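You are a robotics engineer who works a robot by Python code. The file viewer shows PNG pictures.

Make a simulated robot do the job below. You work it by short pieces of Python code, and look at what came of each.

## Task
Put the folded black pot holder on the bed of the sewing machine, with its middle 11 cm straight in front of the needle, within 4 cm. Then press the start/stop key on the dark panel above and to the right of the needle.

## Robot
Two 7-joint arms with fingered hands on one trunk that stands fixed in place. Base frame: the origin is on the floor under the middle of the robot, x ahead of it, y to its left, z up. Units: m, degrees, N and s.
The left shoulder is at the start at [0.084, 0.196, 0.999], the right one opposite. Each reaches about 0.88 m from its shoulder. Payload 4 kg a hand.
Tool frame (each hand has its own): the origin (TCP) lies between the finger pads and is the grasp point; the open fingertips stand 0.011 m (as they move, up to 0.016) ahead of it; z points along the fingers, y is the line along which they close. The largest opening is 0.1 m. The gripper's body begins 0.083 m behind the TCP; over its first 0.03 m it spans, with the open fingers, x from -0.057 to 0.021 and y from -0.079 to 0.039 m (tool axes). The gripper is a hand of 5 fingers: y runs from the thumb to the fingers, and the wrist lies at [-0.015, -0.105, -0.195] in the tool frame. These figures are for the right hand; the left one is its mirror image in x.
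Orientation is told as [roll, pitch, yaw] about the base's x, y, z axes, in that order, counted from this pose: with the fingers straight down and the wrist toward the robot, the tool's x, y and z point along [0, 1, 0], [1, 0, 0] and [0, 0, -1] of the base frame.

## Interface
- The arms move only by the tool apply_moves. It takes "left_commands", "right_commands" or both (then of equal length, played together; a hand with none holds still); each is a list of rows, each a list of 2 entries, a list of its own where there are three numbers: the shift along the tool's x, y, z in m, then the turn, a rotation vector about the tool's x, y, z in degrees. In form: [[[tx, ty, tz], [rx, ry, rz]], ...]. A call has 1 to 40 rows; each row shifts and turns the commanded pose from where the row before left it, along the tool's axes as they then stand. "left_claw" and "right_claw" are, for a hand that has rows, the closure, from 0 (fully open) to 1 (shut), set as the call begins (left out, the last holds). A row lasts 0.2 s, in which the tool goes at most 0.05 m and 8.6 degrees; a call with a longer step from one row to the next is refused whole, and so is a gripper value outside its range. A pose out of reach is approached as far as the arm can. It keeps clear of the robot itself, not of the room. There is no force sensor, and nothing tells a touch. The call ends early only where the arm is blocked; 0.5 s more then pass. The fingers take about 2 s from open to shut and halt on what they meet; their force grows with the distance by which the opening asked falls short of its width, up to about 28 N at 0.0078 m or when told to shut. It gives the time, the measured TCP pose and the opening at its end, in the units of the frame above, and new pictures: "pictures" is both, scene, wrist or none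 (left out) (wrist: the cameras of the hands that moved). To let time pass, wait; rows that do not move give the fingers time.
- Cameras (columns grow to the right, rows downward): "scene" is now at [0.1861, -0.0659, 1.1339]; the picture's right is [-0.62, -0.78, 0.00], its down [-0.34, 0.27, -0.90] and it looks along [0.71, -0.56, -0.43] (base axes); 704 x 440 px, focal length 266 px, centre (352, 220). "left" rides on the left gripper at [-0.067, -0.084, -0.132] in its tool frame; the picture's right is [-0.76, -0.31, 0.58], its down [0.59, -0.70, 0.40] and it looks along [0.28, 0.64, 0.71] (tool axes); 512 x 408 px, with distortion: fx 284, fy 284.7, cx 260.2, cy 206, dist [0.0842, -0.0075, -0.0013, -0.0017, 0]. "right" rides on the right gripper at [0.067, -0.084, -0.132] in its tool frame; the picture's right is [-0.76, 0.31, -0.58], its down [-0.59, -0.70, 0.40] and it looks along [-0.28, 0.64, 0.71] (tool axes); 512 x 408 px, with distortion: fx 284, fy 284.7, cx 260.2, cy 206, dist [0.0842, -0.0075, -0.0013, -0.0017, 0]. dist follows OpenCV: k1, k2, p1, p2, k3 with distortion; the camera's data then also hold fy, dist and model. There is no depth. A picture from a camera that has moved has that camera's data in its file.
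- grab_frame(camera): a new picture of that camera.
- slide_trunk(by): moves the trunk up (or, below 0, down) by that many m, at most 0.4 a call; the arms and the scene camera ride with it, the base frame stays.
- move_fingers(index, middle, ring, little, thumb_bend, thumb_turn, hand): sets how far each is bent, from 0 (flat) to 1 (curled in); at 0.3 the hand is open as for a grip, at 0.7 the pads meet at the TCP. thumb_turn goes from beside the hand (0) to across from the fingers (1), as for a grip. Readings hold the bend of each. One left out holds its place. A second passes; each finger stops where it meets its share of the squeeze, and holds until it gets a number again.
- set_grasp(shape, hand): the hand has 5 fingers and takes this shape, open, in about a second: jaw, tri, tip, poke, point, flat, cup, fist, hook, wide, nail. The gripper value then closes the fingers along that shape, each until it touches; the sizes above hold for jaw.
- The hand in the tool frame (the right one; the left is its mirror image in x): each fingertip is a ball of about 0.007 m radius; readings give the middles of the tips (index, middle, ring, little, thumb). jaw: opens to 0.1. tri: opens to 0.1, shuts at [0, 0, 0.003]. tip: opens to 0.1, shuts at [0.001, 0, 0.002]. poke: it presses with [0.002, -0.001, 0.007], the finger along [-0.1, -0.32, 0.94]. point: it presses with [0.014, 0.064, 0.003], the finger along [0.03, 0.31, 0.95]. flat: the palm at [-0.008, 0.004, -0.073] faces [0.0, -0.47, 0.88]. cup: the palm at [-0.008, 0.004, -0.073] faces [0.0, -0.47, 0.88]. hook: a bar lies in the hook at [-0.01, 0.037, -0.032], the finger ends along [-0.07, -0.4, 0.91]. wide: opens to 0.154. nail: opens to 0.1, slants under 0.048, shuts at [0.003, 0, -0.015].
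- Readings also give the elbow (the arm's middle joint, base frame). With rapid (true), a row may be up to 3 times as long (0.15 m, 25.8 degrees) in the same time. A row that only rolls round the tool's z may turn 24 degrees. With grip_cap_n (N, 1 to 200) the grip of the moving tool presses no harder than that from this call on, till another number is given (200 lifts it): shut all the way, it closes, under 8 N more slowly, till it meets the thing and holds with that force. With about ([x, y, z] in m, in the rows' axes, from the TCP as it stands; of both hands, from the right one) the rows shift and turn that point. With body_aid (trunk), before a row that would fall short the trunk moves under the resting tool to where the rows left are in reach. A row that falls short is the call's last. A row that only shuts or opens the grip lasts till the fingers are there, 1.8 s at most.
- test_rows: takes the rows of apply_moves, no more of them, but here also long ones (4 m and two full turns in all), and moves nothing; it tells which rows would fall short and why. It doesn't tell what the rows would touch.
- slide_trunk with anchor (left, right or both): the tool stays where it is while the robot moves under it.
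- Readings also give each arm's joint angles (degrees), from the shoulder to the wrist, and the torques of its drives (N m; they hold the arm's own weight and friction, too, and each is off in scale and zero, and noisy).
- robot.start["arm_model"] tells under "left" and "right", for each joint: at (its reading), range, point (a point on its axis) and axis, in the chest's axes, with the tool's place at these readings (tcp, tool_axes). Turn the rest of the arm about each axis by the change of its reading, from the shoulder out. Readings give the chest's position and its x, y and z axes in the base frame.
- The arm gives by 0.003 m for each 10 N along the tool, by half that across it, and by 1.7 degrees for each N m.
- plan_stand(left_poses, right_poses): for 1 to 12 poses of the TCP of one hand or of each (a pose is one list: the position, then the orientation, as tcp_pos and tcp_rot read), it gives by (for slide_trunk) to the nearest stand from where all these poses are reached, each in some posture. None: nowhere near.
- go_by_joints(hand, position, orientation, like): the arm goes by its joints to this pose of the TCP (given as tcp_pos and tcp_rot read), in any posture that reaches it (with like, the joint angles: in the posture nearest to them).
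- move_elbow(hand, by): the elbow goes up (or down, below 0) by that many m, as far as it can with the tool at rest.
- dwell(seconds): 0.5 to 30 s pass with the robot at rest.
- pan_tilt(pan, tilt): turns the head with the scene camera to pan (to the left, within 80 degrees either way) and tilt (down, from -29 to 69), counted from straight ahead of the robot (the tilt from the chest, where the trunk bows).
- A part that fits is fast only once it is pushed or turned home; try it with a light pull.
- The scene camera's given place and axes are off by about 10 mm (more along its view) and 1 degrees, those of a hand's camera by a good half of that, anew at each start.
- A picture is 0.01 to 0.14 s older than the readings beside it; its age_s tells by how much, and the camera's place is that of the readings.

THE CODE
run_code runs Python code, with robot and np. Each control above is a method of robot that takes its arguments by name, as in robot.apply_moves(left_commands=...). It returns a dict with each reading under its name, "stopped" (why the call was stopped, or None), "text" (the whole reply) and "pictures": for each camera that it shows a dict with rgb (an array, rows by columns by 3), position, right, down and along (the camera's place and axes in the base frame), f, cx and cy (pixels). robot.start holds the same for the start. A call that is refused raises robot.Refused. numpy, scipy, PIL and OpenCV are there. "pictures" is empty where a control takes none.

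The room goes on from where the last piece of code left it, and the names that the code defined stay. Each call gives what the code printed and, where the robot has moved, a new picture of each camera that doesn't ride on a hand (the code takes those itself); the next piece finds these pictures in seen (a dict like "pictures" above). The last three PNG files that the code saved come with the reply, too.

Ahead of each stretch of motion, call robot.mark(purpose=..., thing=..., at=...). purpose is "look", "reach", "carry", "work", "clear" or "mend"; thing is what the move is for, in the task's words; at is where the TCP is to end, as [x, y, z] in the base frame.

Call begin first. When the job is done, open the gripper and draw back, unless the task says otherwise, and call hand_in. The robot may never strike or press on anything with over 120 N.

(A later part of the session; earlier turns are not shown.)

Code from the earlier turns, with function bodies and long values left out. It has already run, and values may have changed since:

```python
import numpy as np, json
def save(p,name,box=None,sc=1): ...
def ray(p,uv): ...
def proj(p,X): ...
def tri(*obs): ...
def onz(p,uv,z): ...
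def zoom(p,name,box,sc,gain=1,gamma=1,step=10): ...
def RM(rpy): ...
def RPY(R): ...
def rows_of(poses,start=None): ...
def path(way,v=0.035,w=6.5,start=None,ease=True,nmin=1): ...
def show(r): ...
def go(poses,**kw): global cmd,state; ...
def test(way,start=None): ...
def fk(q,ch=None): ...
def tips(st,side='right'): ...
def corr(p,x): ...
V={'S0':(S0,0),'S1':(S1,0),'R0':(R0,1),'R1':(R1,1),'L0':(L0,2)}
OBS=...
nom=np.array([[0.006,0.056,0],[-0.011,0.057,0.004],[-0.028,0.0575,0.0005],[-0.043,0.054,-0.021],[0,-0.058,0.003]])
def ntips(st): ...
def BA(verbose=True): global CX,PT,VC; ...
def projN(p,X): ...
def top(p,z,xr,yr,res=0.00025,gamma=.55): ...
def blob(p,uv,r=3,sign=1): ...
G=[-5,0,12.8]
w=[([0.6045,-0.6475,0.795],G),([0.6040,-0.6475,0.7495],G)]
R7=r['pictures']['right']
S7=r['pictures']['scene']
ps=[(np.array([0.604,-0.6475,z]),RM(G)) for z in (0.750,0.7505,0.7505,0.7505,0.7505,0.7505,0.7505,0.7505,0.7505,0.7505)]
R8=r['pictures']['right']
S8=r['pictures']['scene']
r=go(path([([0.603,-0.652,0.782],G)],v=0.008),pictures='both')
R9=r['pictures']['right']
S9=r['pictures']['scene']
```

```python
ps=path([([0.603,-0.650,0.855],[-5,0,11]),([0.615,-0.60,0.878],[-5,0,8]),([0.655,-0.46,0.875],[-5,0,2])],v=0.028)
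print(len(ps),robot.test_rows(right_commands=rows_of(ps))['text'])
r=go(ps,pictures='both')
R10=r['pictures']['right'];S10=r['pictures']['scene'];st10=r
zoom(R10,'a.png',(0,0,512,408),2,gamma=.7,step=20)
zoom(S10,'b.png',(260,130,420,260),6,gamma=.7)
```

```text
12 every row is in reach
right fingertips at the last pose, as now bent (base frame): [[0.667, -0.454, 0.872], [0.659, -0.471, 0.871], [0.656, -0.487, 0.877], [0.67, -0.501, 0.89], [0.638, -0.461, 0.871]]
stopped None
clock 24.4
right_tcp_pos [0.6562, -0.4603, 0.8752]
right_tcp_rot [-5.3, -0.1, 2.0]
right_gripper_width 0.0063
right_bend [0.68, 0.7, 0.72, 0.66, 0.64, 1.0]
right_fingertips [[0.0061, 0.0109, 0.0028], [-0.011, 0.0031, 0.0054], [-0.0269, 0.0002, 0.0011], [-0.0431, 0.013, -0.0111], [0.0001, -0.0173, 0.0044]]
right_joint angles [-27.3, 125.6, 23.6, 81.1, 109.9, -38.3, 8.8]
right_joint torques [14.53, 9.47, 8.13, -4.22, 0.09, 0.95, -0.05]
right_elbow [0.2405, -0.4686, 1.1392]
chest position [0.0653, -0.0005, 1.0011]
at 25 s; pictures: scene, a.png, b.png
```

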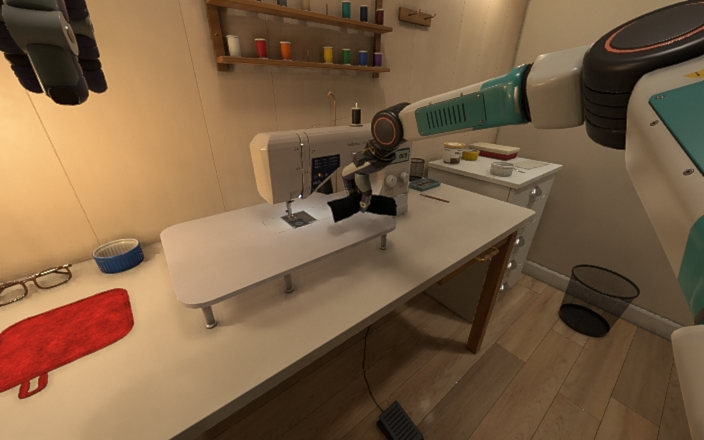

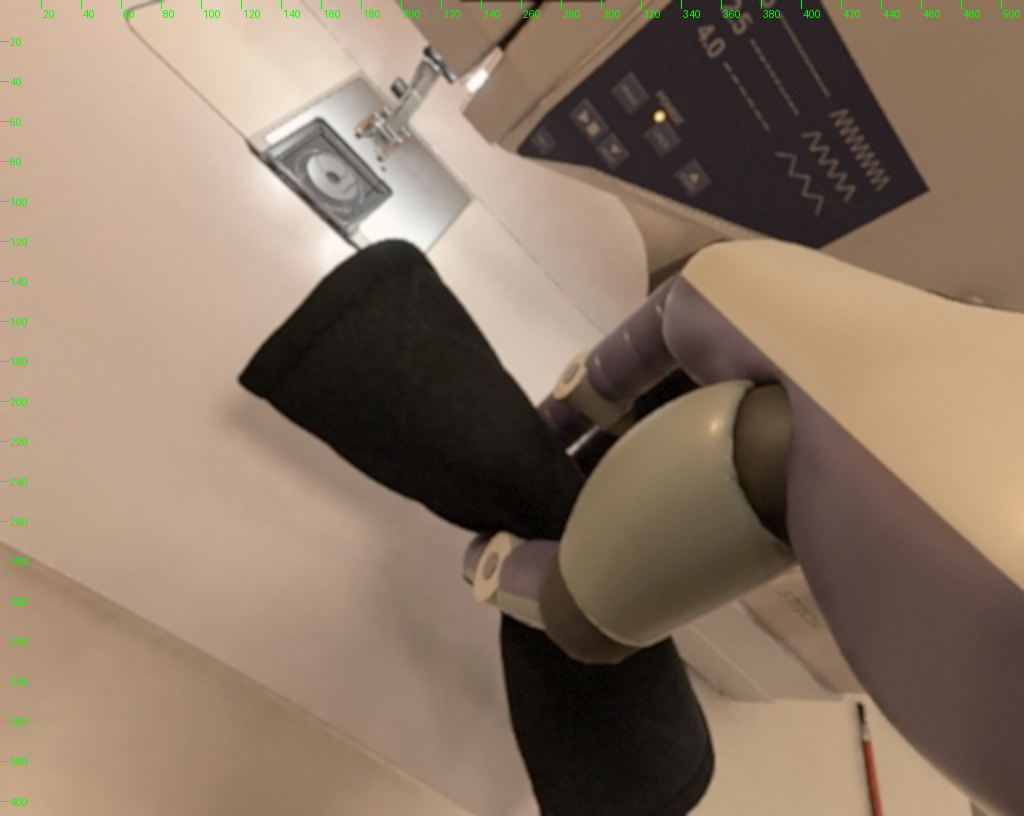

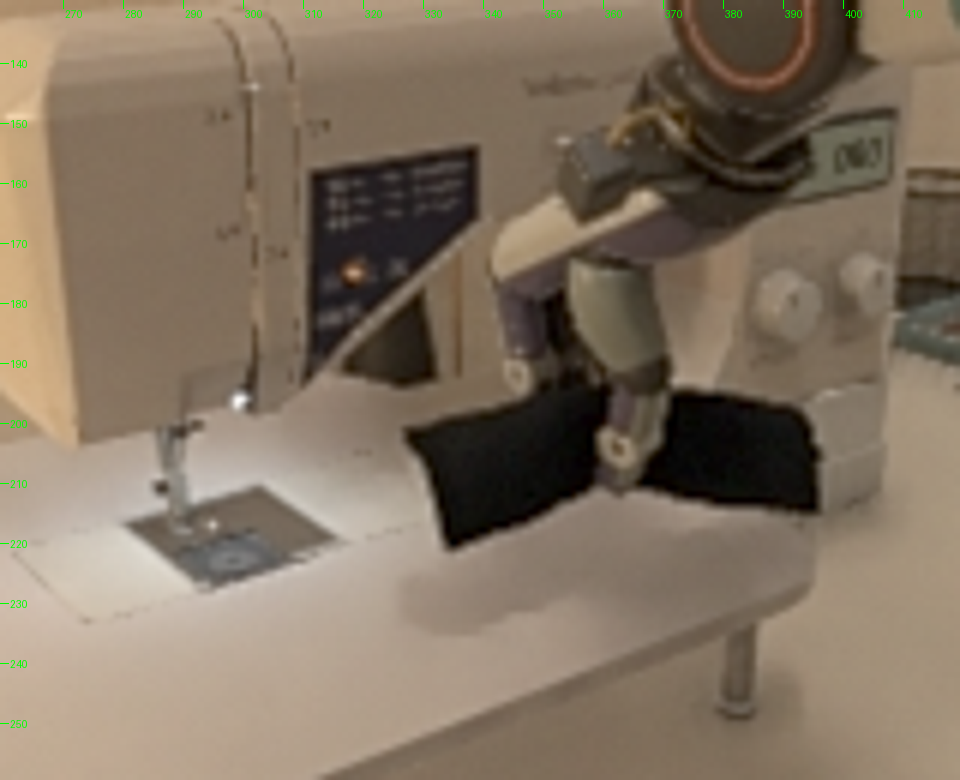

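```python
def avg(cam,n=4):
    ps=[robot.grab_frame(camera=cam)['pictures'][cam] for _ in range(n)]
    A=dict(ps[-1]);A['rgb']=np.mean([p['rgb'].astype(float) for p in ps],0).round().astype('u1');return A
R10=avg('right',3)
zoom(R10,'a.png',(245,20,365,110),10,gamma=.7,gain=1.6)
zoom(R10,'b.png',(115,10,245,130),9,gamma=1)
```

```text
at 27 s; pictures: a.png, b.png
```

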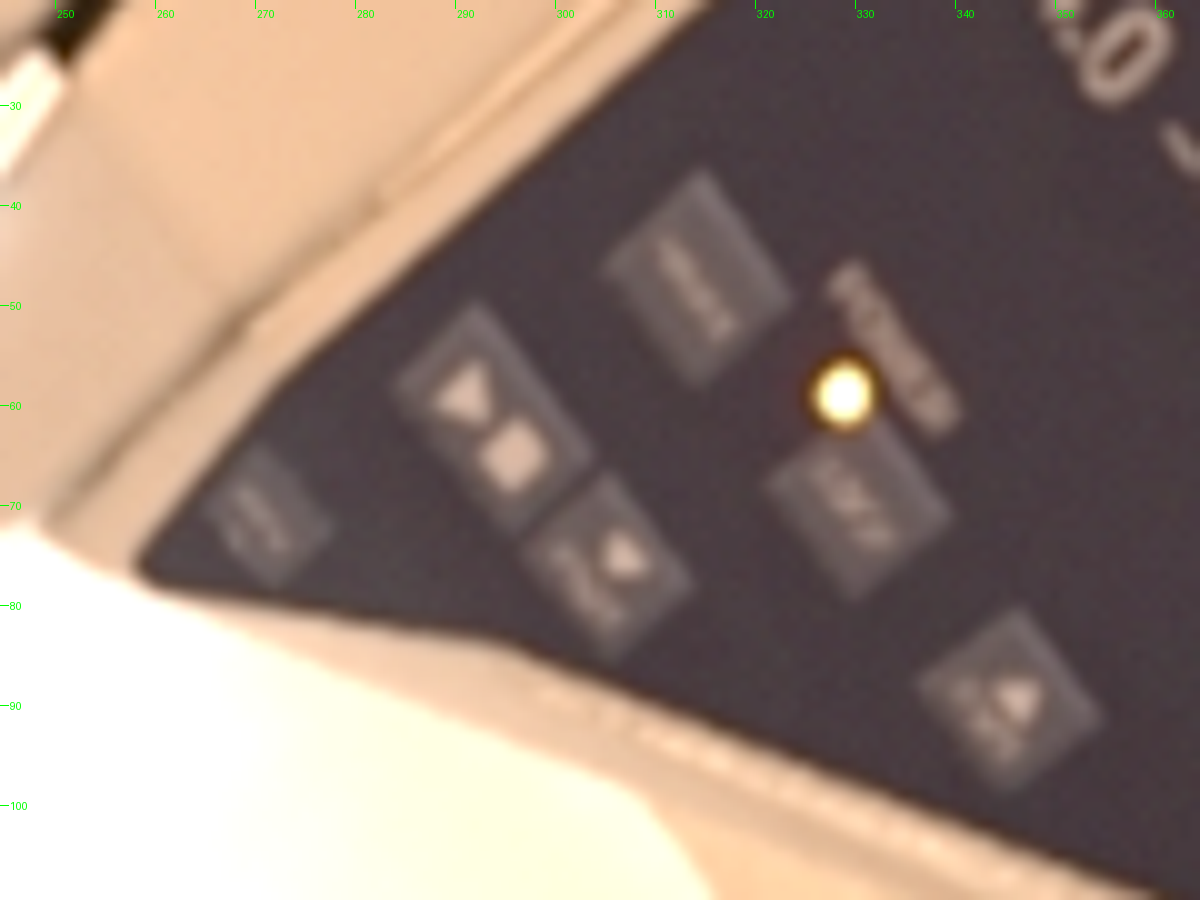

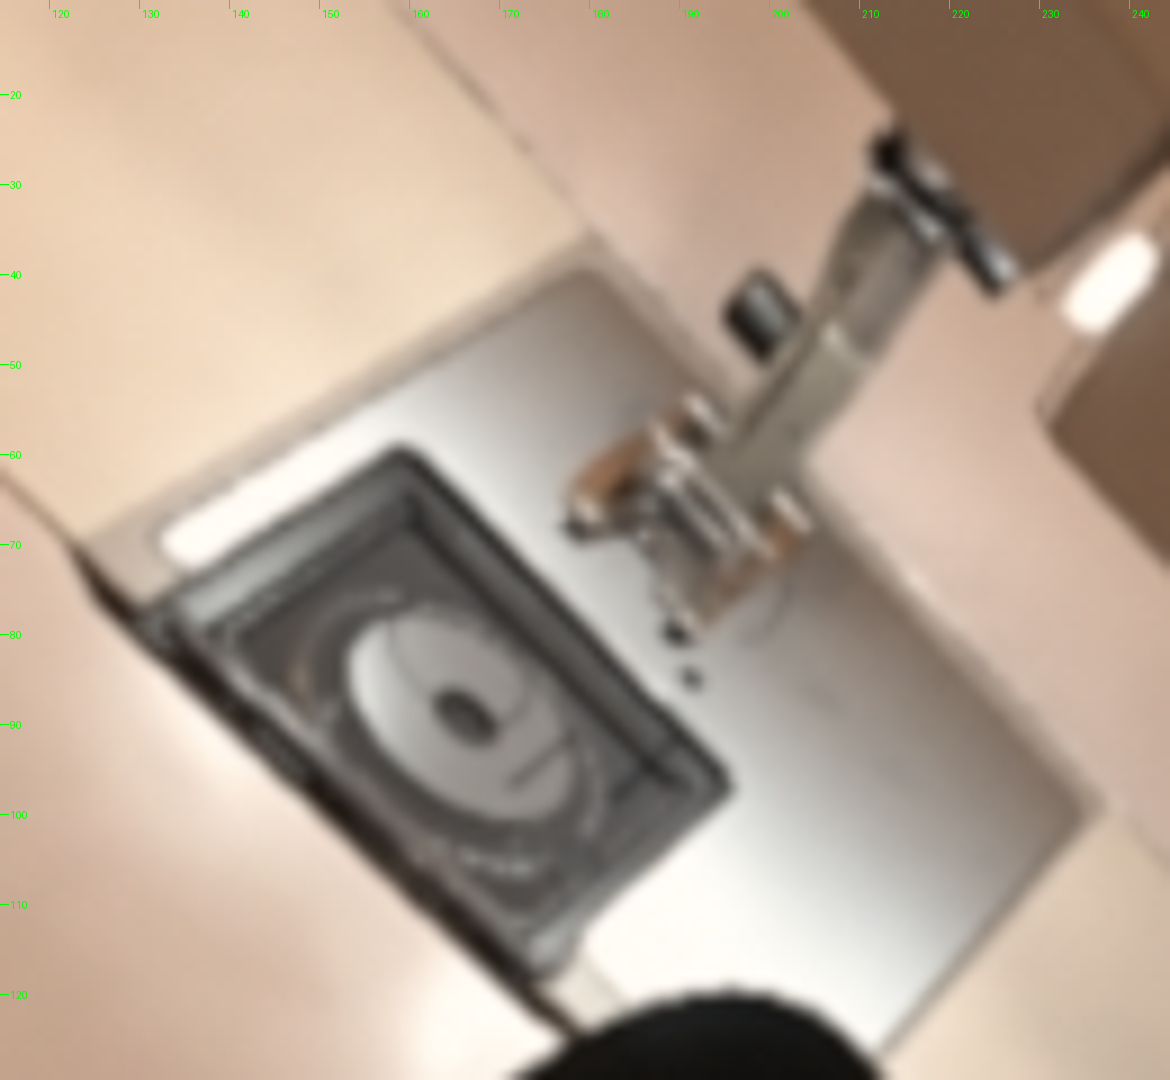

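```python
V['R10']=(R10,1)
OBS['bobbin']['R10']=(166,89.2);OBS['plBL']['R10']=(179.5,37.5);OBS['plBR']['R10']=(236,99.5);OBS['foot']['R10']=(190,66.5)
OBS['led']['R10']=(329,59);OBS['pTR']['R10']=(464,93.5);OBS['pBL']['R10']=(257.5,76.5)
OBS['key']=dict(R10=(293.6,61.5),R0=(233.6,118),S0=(314.2,183))
OBS['kdown']=dict(R10=(305.5,76),R0=(239.3,122.8),S0=(318.3,182.4))
OBS['kup']=dict(R10=(345.6,89.5),R0=(254.2,126.8),S0=(325.8,174.7))
OBS['clamp']=dict(R10=(217,32),S0=(289.5,201.8))
BA()
for uv in [(292,49.3),(304,65.8),(295.5,73),(283.2,58)]:
    o,d=ray(VC['R10'],uv);print((o+d*(PT['key'][0]-o[0])/d[0]).round(4))
```

```text
cost 22.969079357325217
[[ 8.1 -1.9 10.5]
 [ 2.8  1.6 -1. ]
 [ 1.  -1.4  1.3]] [[-0.74 -0.25 -0.67]
 [-0.76 -0.45 -0.36]
 [ 0.44  0.15  0.47]]
bobbin [ 0.7636 -0.3501  0.8158] [2.8 1.2 2.5] {'S0': [-0.1, 0.1], 'R0': [-0.1, -0.0], 'L0': [0.1, -0.4], 'R10': [-0.1, 0.0]}
plBL [ 0.8226 -0.3252  0.8181] [3.3 1.3 2.6] {'S0': [0.1, 0.2], 'R0': [-0.3, -0.4], 'L0': [0.0, -0.4], 'R10': [0.0, 0.1]}
plBR [ 0.8246 -0.3968  0.8172] [3.8 1.4 2.8] {'S0': [0.0, 0.1], 'R0': [0.1, -0.2], 'L0': [0.2, 0.3], 'R10': [0.2, -0.1]}
plFR [ 0.7481 -0.3958  0.8177] [3.5 1.8 3. ] {'S0': [-0.2, -0.1], 'R0': [0.1, 0.4], 'L0': [0.1, 0.1]}
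foot [ 0.8039 -0.3485  0.819 ] [3.3 1.3 2.6] {'S0': [-0.5, -0.1], 'R0': [0.3, 0.5], 'L0': [0.5, 0.3], 'R10': [0.1, -0.1]}
head [ 0.7653 -0.2893  0.8845] [3.5 1.4 2.6] {'S0': [0.4, -0.0], 'R0': [-0.0, -0.0], 'L0': [-0.5, 0.2]}
pTL [ 0.7637 -0.3993  0.9781] [3.7 1.7 2. ] {'S0': [0.1, 0.1], 'R0': [0.0, -0.1]}
pTR [ 0.7609 -0.4824  0.9798] [3.  1.8 1.4] {'S0': [-0.0, -0.3], 'R0': [-0.2, -0.4], 'R10': [-0.1, 0.2]}
pBR [ 0.7637 -0.4841  0.9458] [3.9 2.2 2.3] {'S0': [-0.0, -0.0], 'R0': [-0.0, 0.1]}
pBL [ 0.7722 -0.3946  0.8831] [3.1 1.2 2.1] {'S0': [-0.2, 0.1], 'R0': [-0.0, 0.1], 'L0': [0.3, 0.1], 'R10': [0.2, -0.1]}
led [ 0.7643 -0.4179  0.9328] [3.5 1.3 1.8] {'S0': [0.1, -0.1], 'R0': [0.2, -0.2], 'R10': [-0.2, 0.0]}
ph1 [ 0.5845 -0.5928  0.7439] [1.4 1.2 2.2] {'S0': [0.1, -0.1], 'R0': [-0.9, 0.2], 'R1': [-0.2, 0.1], 'R2': [0.2, -0.2]}
ph2 [ 0.5758 -0.7656  0.7472] [1.5 3.  2.8] {'S0': [-0.1, -0.1], 'R1': [0.1, 0.3], 'R2': [-0.1, -0.2]}
legR [ 0.6316 -0.5319  0.7372] [1.6 1.2 2.1] {'S0': [-0.1, 0.0], 'R0': [0.6, -0.5], 'R1': [-0.1, 0.2]}
legM [ 0.6295 -0.25    0.7366] [2.9 1.5 3.7] {'S0': [0.0, -0.1], 'R0': [-0.5, 1.1], 'L0': [-0.7, -0.5]}
bedc [ 0.7389 -0.5643  0.8197] [2.4 1.1 1.9] {'S0': [-0.0, -0.1], 'R0': [0.1, -0.1], 'R1': [-0.1, 0.1]}
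pencil [ 0.7119 -0.9621  0.7428] [4.7 9.2 4.6] {'S0': [0.0, 0.1], 'R1': [-0.0, -0.3], 'R2': [0.1, 0.3]}
dispBL [ 0.7435 -0.6388  0.9289] [3.6 1.6 1.4] {'S0': [-0.0, 0.1], 'R1': [0.0, -0.0]}
dispBR [ 0.7345 -0.7284  0.9307] [7.1 5.7 1.7] {'S0': [-0.3, 0.6], 'R1': [0.2, 0.1]}
knob [ 0.7271 -0.6532  0.8855] [3.8 1.9 1.9] {'S0': [-0.0, -0.4], 'R1': [-0.1, 0.1]}
sp1 [ 0.6493 -0.6751  0.7465] [2.8 2.3 4.2] {'R1': [0.1, 0.1], 'R2': [-0.1, -0.1]}
sp2 [ 0.6378 -0.6918  0.7471] [2.6 2.7 4.2] {'R1': [0.1, 0.2], 'R2': [-0.1, -0.2]}
notch [ 0.5822 -0.6509  0.7446] [1.7 2.1 4.9] {'R1': [0.1, 0.1], 'R2': [-0.0, -0.1]}
crease [ 0.7562 -0.636   0.8179] [4.4 1.4 2.4] {'R1': [-0.8, -0.8], 'R2': [0.5, 0.6]}
key [ 0.7617 -0.4038  0.9157] [3.5 1.2 2. ] {'R10': [-0.1, -0.1], 'R0': [0.3, 0.3], 'S0': [0.0, 0.1]}
kdown [ 0.7621 -0.4158  0.9157] [3.6 1.3 2.1] {'R10': [-0.1, 0.1], 'R0': [0.0, 0.0], 'S0': [-0.1, -0.3]}
kup [ 0.7616 -0.4393  0.9312] [3.7 1.5 1.9] {'R10': [0.1, -0.0], 'R0': [-0.1, 0.0], 'S0': [-0.0, 0.1]}
clamp [ 0.8043 -0.3507  0.8622] [3.6 1.3 2.5] {'R10': [0.1, -0.2], 'S0': [0.1, 0.3]}
R1 [ 0.4 -0.8]
R1 [-0.3  0.1]
R1 [-0.4  0.8]
R1 [ 2.1 -4.2]
S0 [-0.5  0.1]
S0 [0.5 0.6]
S0 [0.6 0.8]
S0 [-0.  -0.8]
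S1 [ 0.6 -0.2]
S1 [1.  0.2]
S2 [ 0.5 -1. ]
S2 [-0.4  0.2]
[ 0.7617 -0.398   0.9195]
[ 0.7617 -0.4103  0.9193]
[ 0.7617 -0.41    0.912 ]
[ 0.7617 -0.3978  0.9117]
at 27 s; pictures: none, as the robot has not moved
```

```python
G=[-5,0,0]
robot.mark(purpose='carry',thing='folded black pot holder',at=[0.686,-0.344,0.836])
ps=path([([0.682,-0.362,0.868],G),([0.686,-0.344,0.852],G),([0.686,-0.344,0.836],G)],v=0.02)
print(len(ps),robot.test_rows(right_commands=rows_of(ps))['text'])
r=go(ps,pictures='both')
R11=r['pictures']['right'];S11=r['pictures']['scene'];st11=r
zoom(R11,'a.png',(0,0,512,408),2,gamma=.7,step=20)
zoom(S11,'b.png',(250,150,390,270),7,gamma=.7)
```

```text
10 every row is in reach
right fingertips at the last pose, as now bent (base frame): [[0.699, -0.338, 0.832], [0.689, -0.355, 0.832], [0.686, -0.371, 0.837], [0.699, -0.386, 0.851], [0.669, -0.344, 0.832]]
stopped None
clock 29.4
right_tcp_pos [0.6852, -0.3446, 0.8362]
right_tcp_rot [-5.4, 0.2, 0.2]
right_gripper_width 0.0073
right_bend [0.68, 0.7, 0.72, 0.66, 0.64, 1.0]
right_fingertips [[0.0058, 0.0122, 0.003], [-0.011, 0.0031, 0.0054], [-0.0269, 0.0002, 0.0011], [-0.0431, 0.013, -0.0111], [0.0001, -0.0173, 0.0044]]
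right_joint angles [-36.9, 135.1, 31.5, 87.8, 92.3, -36.9, 38.4]
right_joint torques [17.37, 5.26, 7.89, -4.44, -0.18, 0.8, -0.03]
right_elbow [0.2941, -0.4283, 1.143]
chest position [0.065, -0.001, 1.0009]
at 29 s; pictures: scene, a.png, b.png
```

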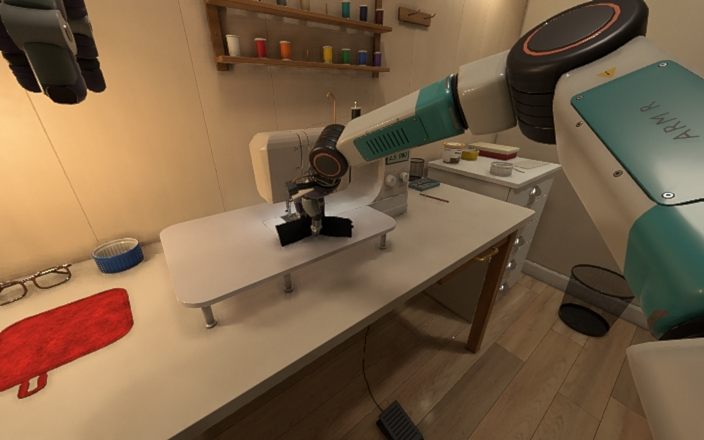

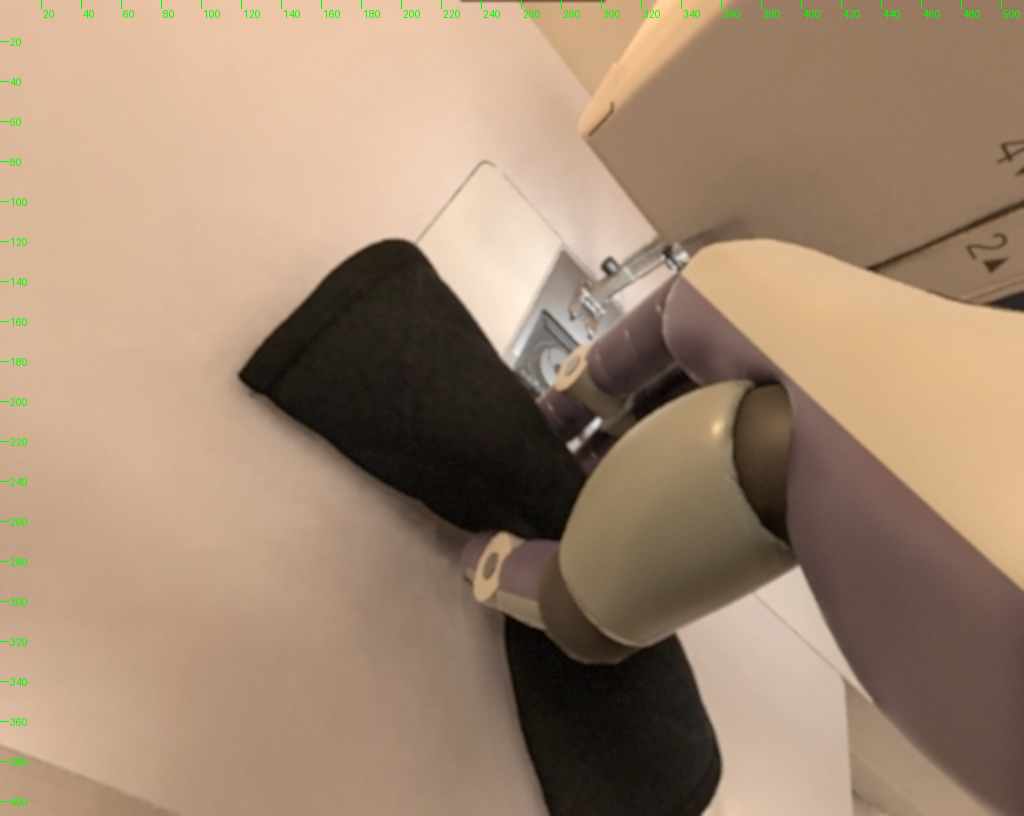

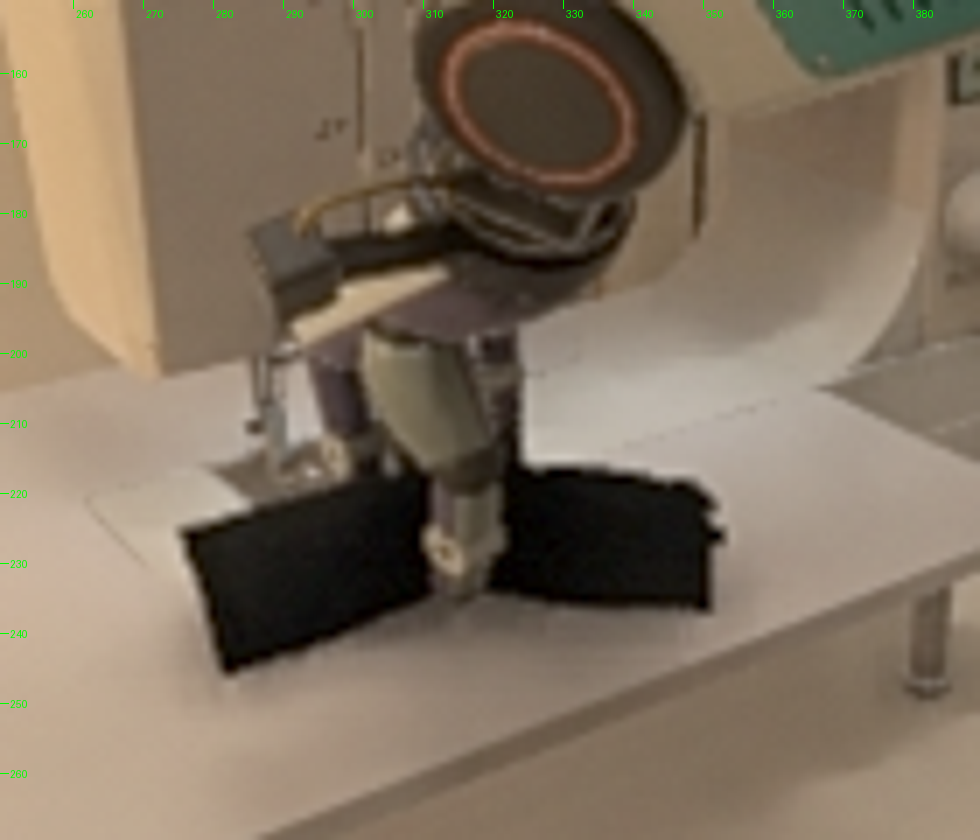

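```python
robot.mark(purpose='clear',thing='folded black pot holder',at=[0.686,-0.344,0.834])
ps=[(np.array([0.686,-0.344,z]),RM(G)) for z in [0.8345,0.8335]+[0.8335]*7]
r=go(ps,right_claw=0,pictures='both')
R12=r['pictures']['right'];S12=r['pictures']['scene'];st12=r
zoom(R12,'a.png',(0,0,512,408),2,gamma=.7,step=20)
zoom(S12,'b.png',(250,150,390,270),7,gamma=.7)
top(corr(R12,CX[1]),0.828,(0.60,0.82),(-0.47,-0.23)).save('c.png')
```

```text
stopped None
clock 31.6
right_tcp_pos [0.6864, -0.3442, 0.8328]
right_tcp_rot [-5.3, 0.2, 0.2]
right_gripper_width 0.0997
right_bend [0.3, 0.3, 0.3, 0.31, 0.27, 0.98]
right_fingertips [[0.0063, 0.0555, -0.0005], [-0.0113, 0.0577, 0.0036], [-0.0277, 0.0579, 0.0], [-0.0424, 0.0529, -0.0195], [0.0004, -0.0581, 0.0025]]
right_joint angles [-37.1, 135.2, 31.4, 87.8, 92.2, -36.7, 38.7]
right_joint torques [17.13, 5.95, 8.26, -4.24, -0.18, 0.69, 0.01]
right_elbow [0.296, -0.429, 1.1391]
chest position [0.0655, -0.0009, 1.0009]
at 32 s; pictures: scene, a.png, b.png, c.png
```

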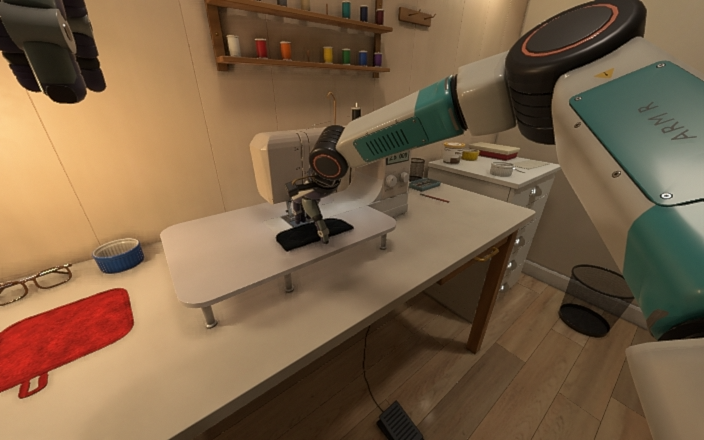

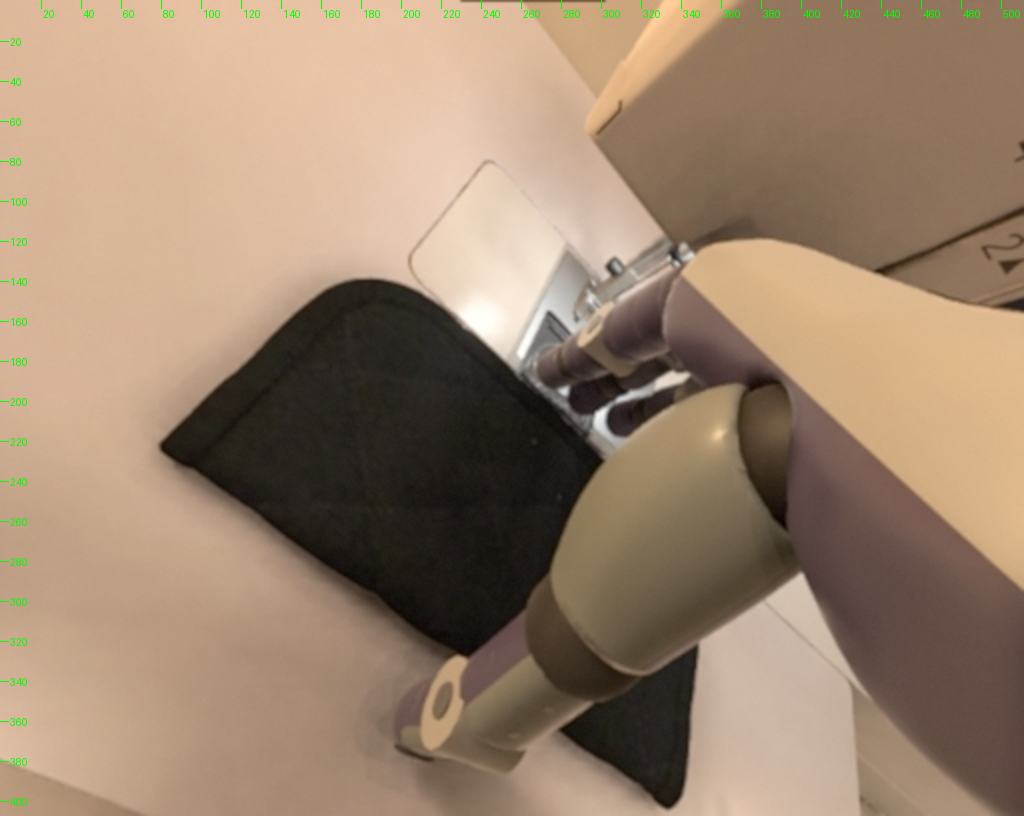

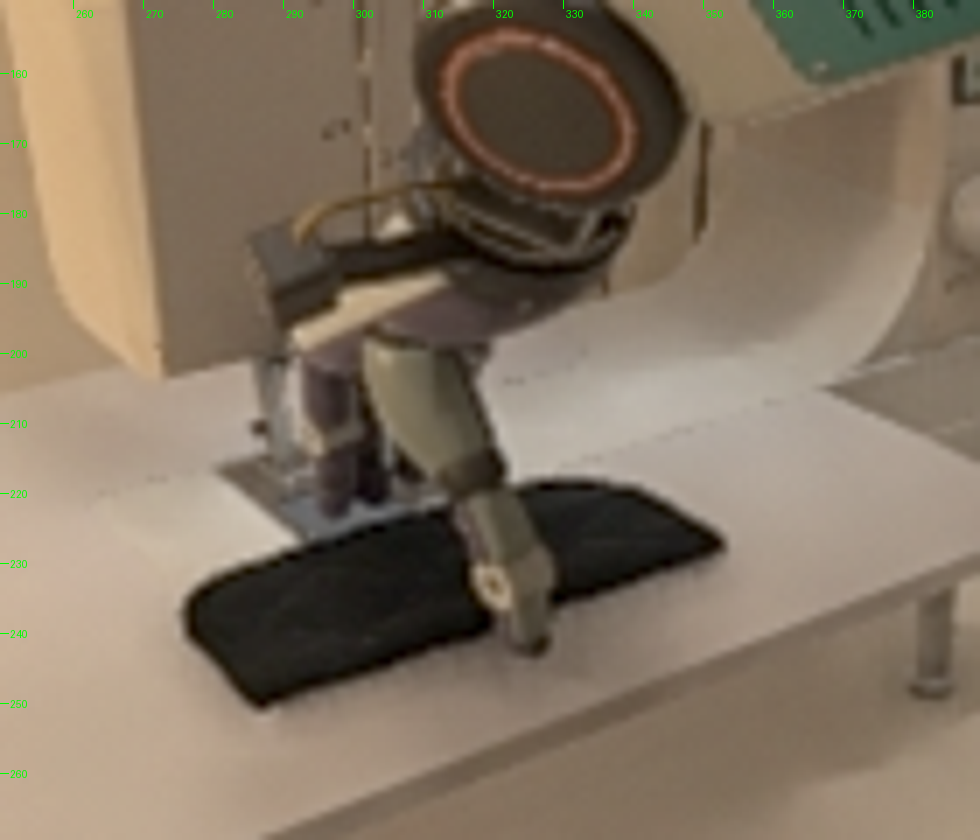

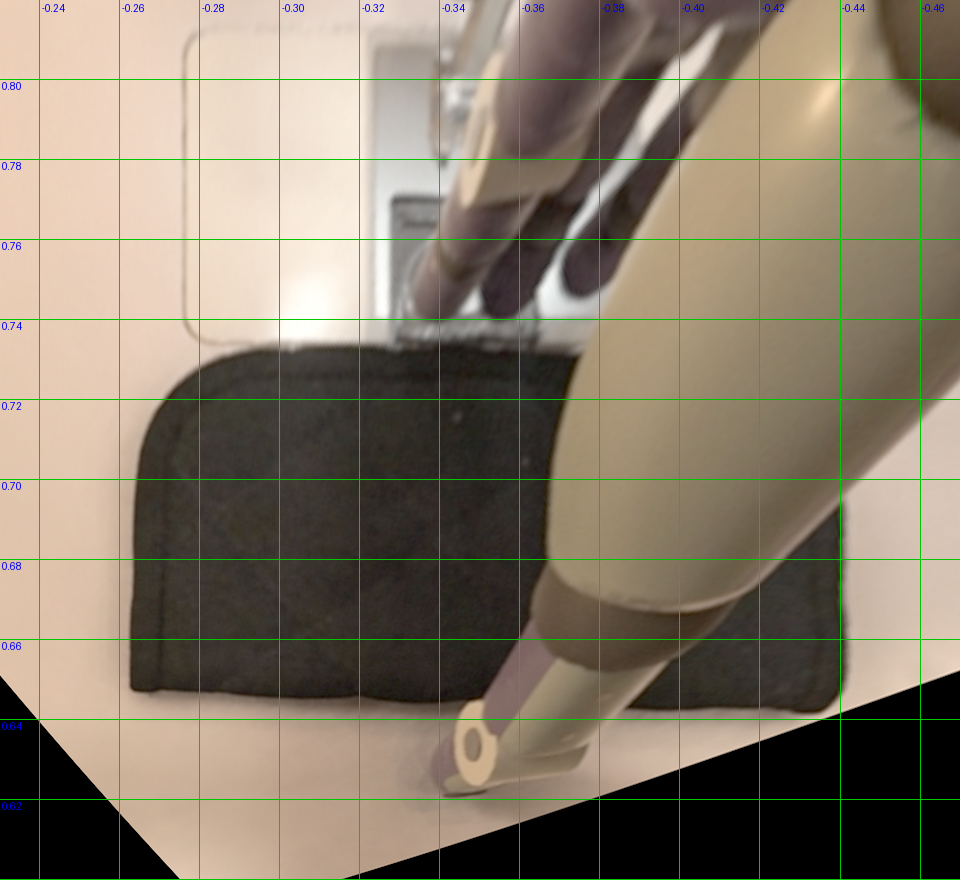

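```python
ps=path([([0.6855,-0.344,0.860],G),([0.662,-0.372,0.895],[-3,-22,0]),([0.645,-0.405,0.903],[0,-48,0])],v=0.022,w=6)
print(len(ps),robot.test_rows(right_commands=rows_of(ps))['text'])
for p_,R_ in ps:
    T=p_+nom@R_.T;print(p_.round(3),'xmax',T[:,0].max().round(3),'zmin',T[:,2].min().round(3))
robot.mark(purpose='reach',thing='start/stop key',at=[0.645,-0.405,0.903])
r=go(ps)
r=robot.set_grasp(shape='point',hand='right');show(r);state=r;st13=r
R13=avg('right',2);S13=robot.grab_frame(camera='scene')['pictures']['scene']
zoom(R13,'a.png',(0,0,512,408),2,gamma=.7,step=20)
zoom(S13,'b.png',(250,130,420,270),6,gamma=.7)
print(tips(r))
```

```text
12 every row is in reach
right fingertips at the last pose, as now bent (base frame): [[0.682, -0.399, 0.944], [0.687, -0.416, 0.944], [0.684, -0.432, 0.946], [0.666, -0.447, 0.956], [0.609, -0.405, 0.858]]
[ 0.686 -0.344  0.841] xmax 0.743 zmin 0.838
[ 0.686 -0.344  0.857] xmax 0.743 zmin 0.854
[ 0.683 -0.346  0.869] xmax 0.741 zmin 0.862
[ 0.678 -0.352  0.88 ] xmax 0.734 zmin 0.868
[ 0.67  -0.361  0.889] xmax 0.726 zmin 0.871
[ 0.663 -0.37   0.894] xmax 0.718 zmin 0.871
[ 0.659 -0.377  0.897] xmax 0.712 zmin 0.869
[ 0.655 -0.384  0.899] xmax 0.705 zmin 0.867
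[ 0.651 -0.391  0.901] xmax 0.699 zmin 0.864
[ 0.648 -0.397  0.902] xmax 0.693 zmin 0.861
[ 0.646 -0.403  0.903] xmax 0.688 zmin 0.859
[ 0.645 -0.405  0.903] xmax 0.686 zmin 0.858
stopped None
clock 34.6
right_tcp_pos [0.6458, -0.4036, 0.903]
right_tcp_rot [-0.2, -48.0, 0.0]
right_gripper_width 0.0997
right_bend [0.3, 0.3, 0.3, 0.31, 0.27, 0.98]
right_fingertips [[0.0063, 0.0555, -0.0005], [-0.0113, 0.0577, 0.0036], [-0.0277, 0.0579, 0.0], [-0.0433, 0.0538, -0.0208], [0.0004, -0.0581, 0.0025]]
right_joint angles [-39.4, 95.2, 42.8, 113.8, -8.8, -28.0, 101.5]
right_joint torques [10.11, 8.19, 9.89, -0.76, -0.39, -0.14, -0.03]
right_elbow [0.1413, -0.5352, 1.0081]
chest position [0.0659, 0.0, 1.0011]
stopped None
clock 36.2
right_tcp_pos [0.645, -0.4059, 0.9036]
right_tcp_rot [-0.2, -48.0, 0.0]
right_gripper_width 0.0
right_bend [0.23, 0.97, 0.96, 0.95, 0.91, 0.56]
right_fingertips [[0.0142, 0.0656, -0.0055], [-0.0101, -0.0183, -0.0409], [-0.0248, -0.0202, -0.0444], [-0.0355, -0.0179, -0.047], [0.0181, 0.0327, -0.0247]]
right_joint angles [-39.5, 95.2, 42.7, 113.7, -8.9, -28.0, 101.6]
right_joint torques [9.66, 7.75, 10.62, -0.16, -0.45, -0.1, 0.01]
right_elbow [0.1389, -0.5327, 1.0097]
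chest position [0.065, 0.0001, 0.9998]
[[ 0.68484453 -0.39168089  0.95599733]
 [ 0.60233427 -0.41585717  0.91739132]
 [ 0.5984238  -0.43054486  0.91835562]
 [ 0.59800288 -0.44123572  0.92182957]
 [ 0.64857196 -0.38771389  0.94438598]]
at 36 s; pictures: scene, a.png, b.png
```

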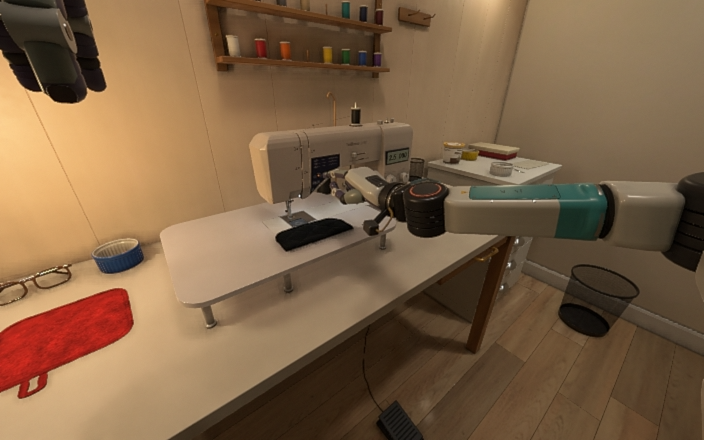

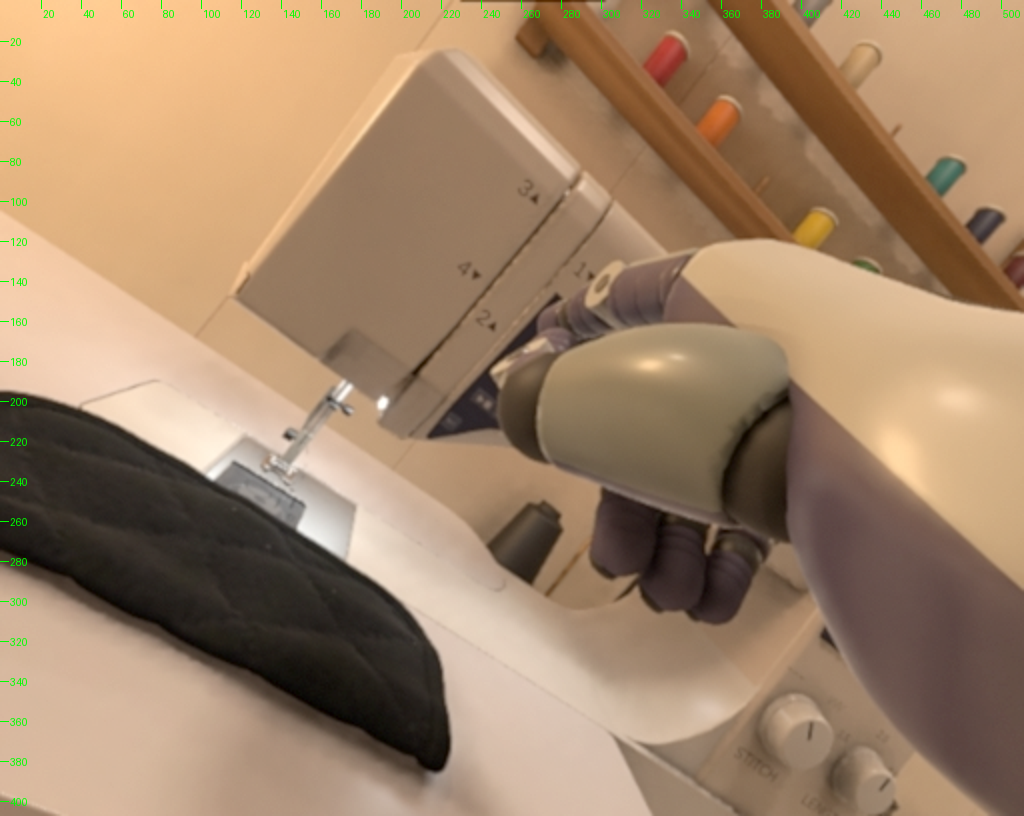

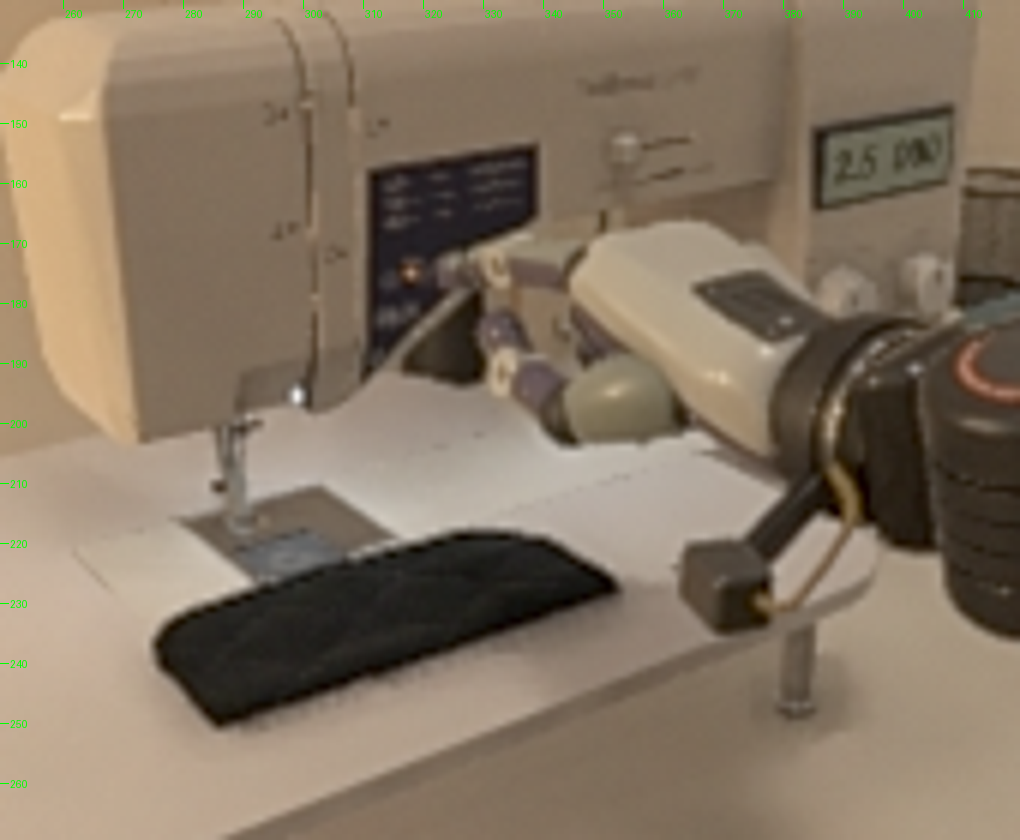

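```python
zoom(R13,'a.png',(185,130,305,230),10,gamma=.7,gain=1.2)
zoom(R13,'b.png',(95,120,205,290),6,gamma=1)
c=corr(R13,CX[1])
for n in ['key','pBL','pTL','head','plBL','plBR','foot','clamp','knob']: print(n,proj(c,PT[n]).round(1))
print(proj(c,tips(st13)[0]))
for P_ in (R11,R12):
    c=corr(P_,CX[1]);print([(n,proj(c,PT[n]).round(1)) for n in ('head','plBL','foot','bobbin')])
```

```text
key [240.2 201.7]
pBL [211.6 219.8]
pTL [275.6 148.5]
head [113.5 150. ]
plBL [120.5 219.1]
plBR [176.  254.2]
foot [136.9 235.3]
clamp [164.4 204.4]
knob [405.2 366.1]
[278.23557189 165.91833962]
[('head', array([290.1,  68.2])), ('plBL', array([280.2, 123.4])), ('foot', array([292.6, 153.1])), ('bobbin', array([278.7, 185.5]))]
[('head', array([291.7,  67.8])), ('plBL', array([281.1, 123.3])), ('foot', array([293.5, 153.1])), ('bobbin', array([279.7, 185.7]))]
at 36 s; pictures: a.png, b.png
```

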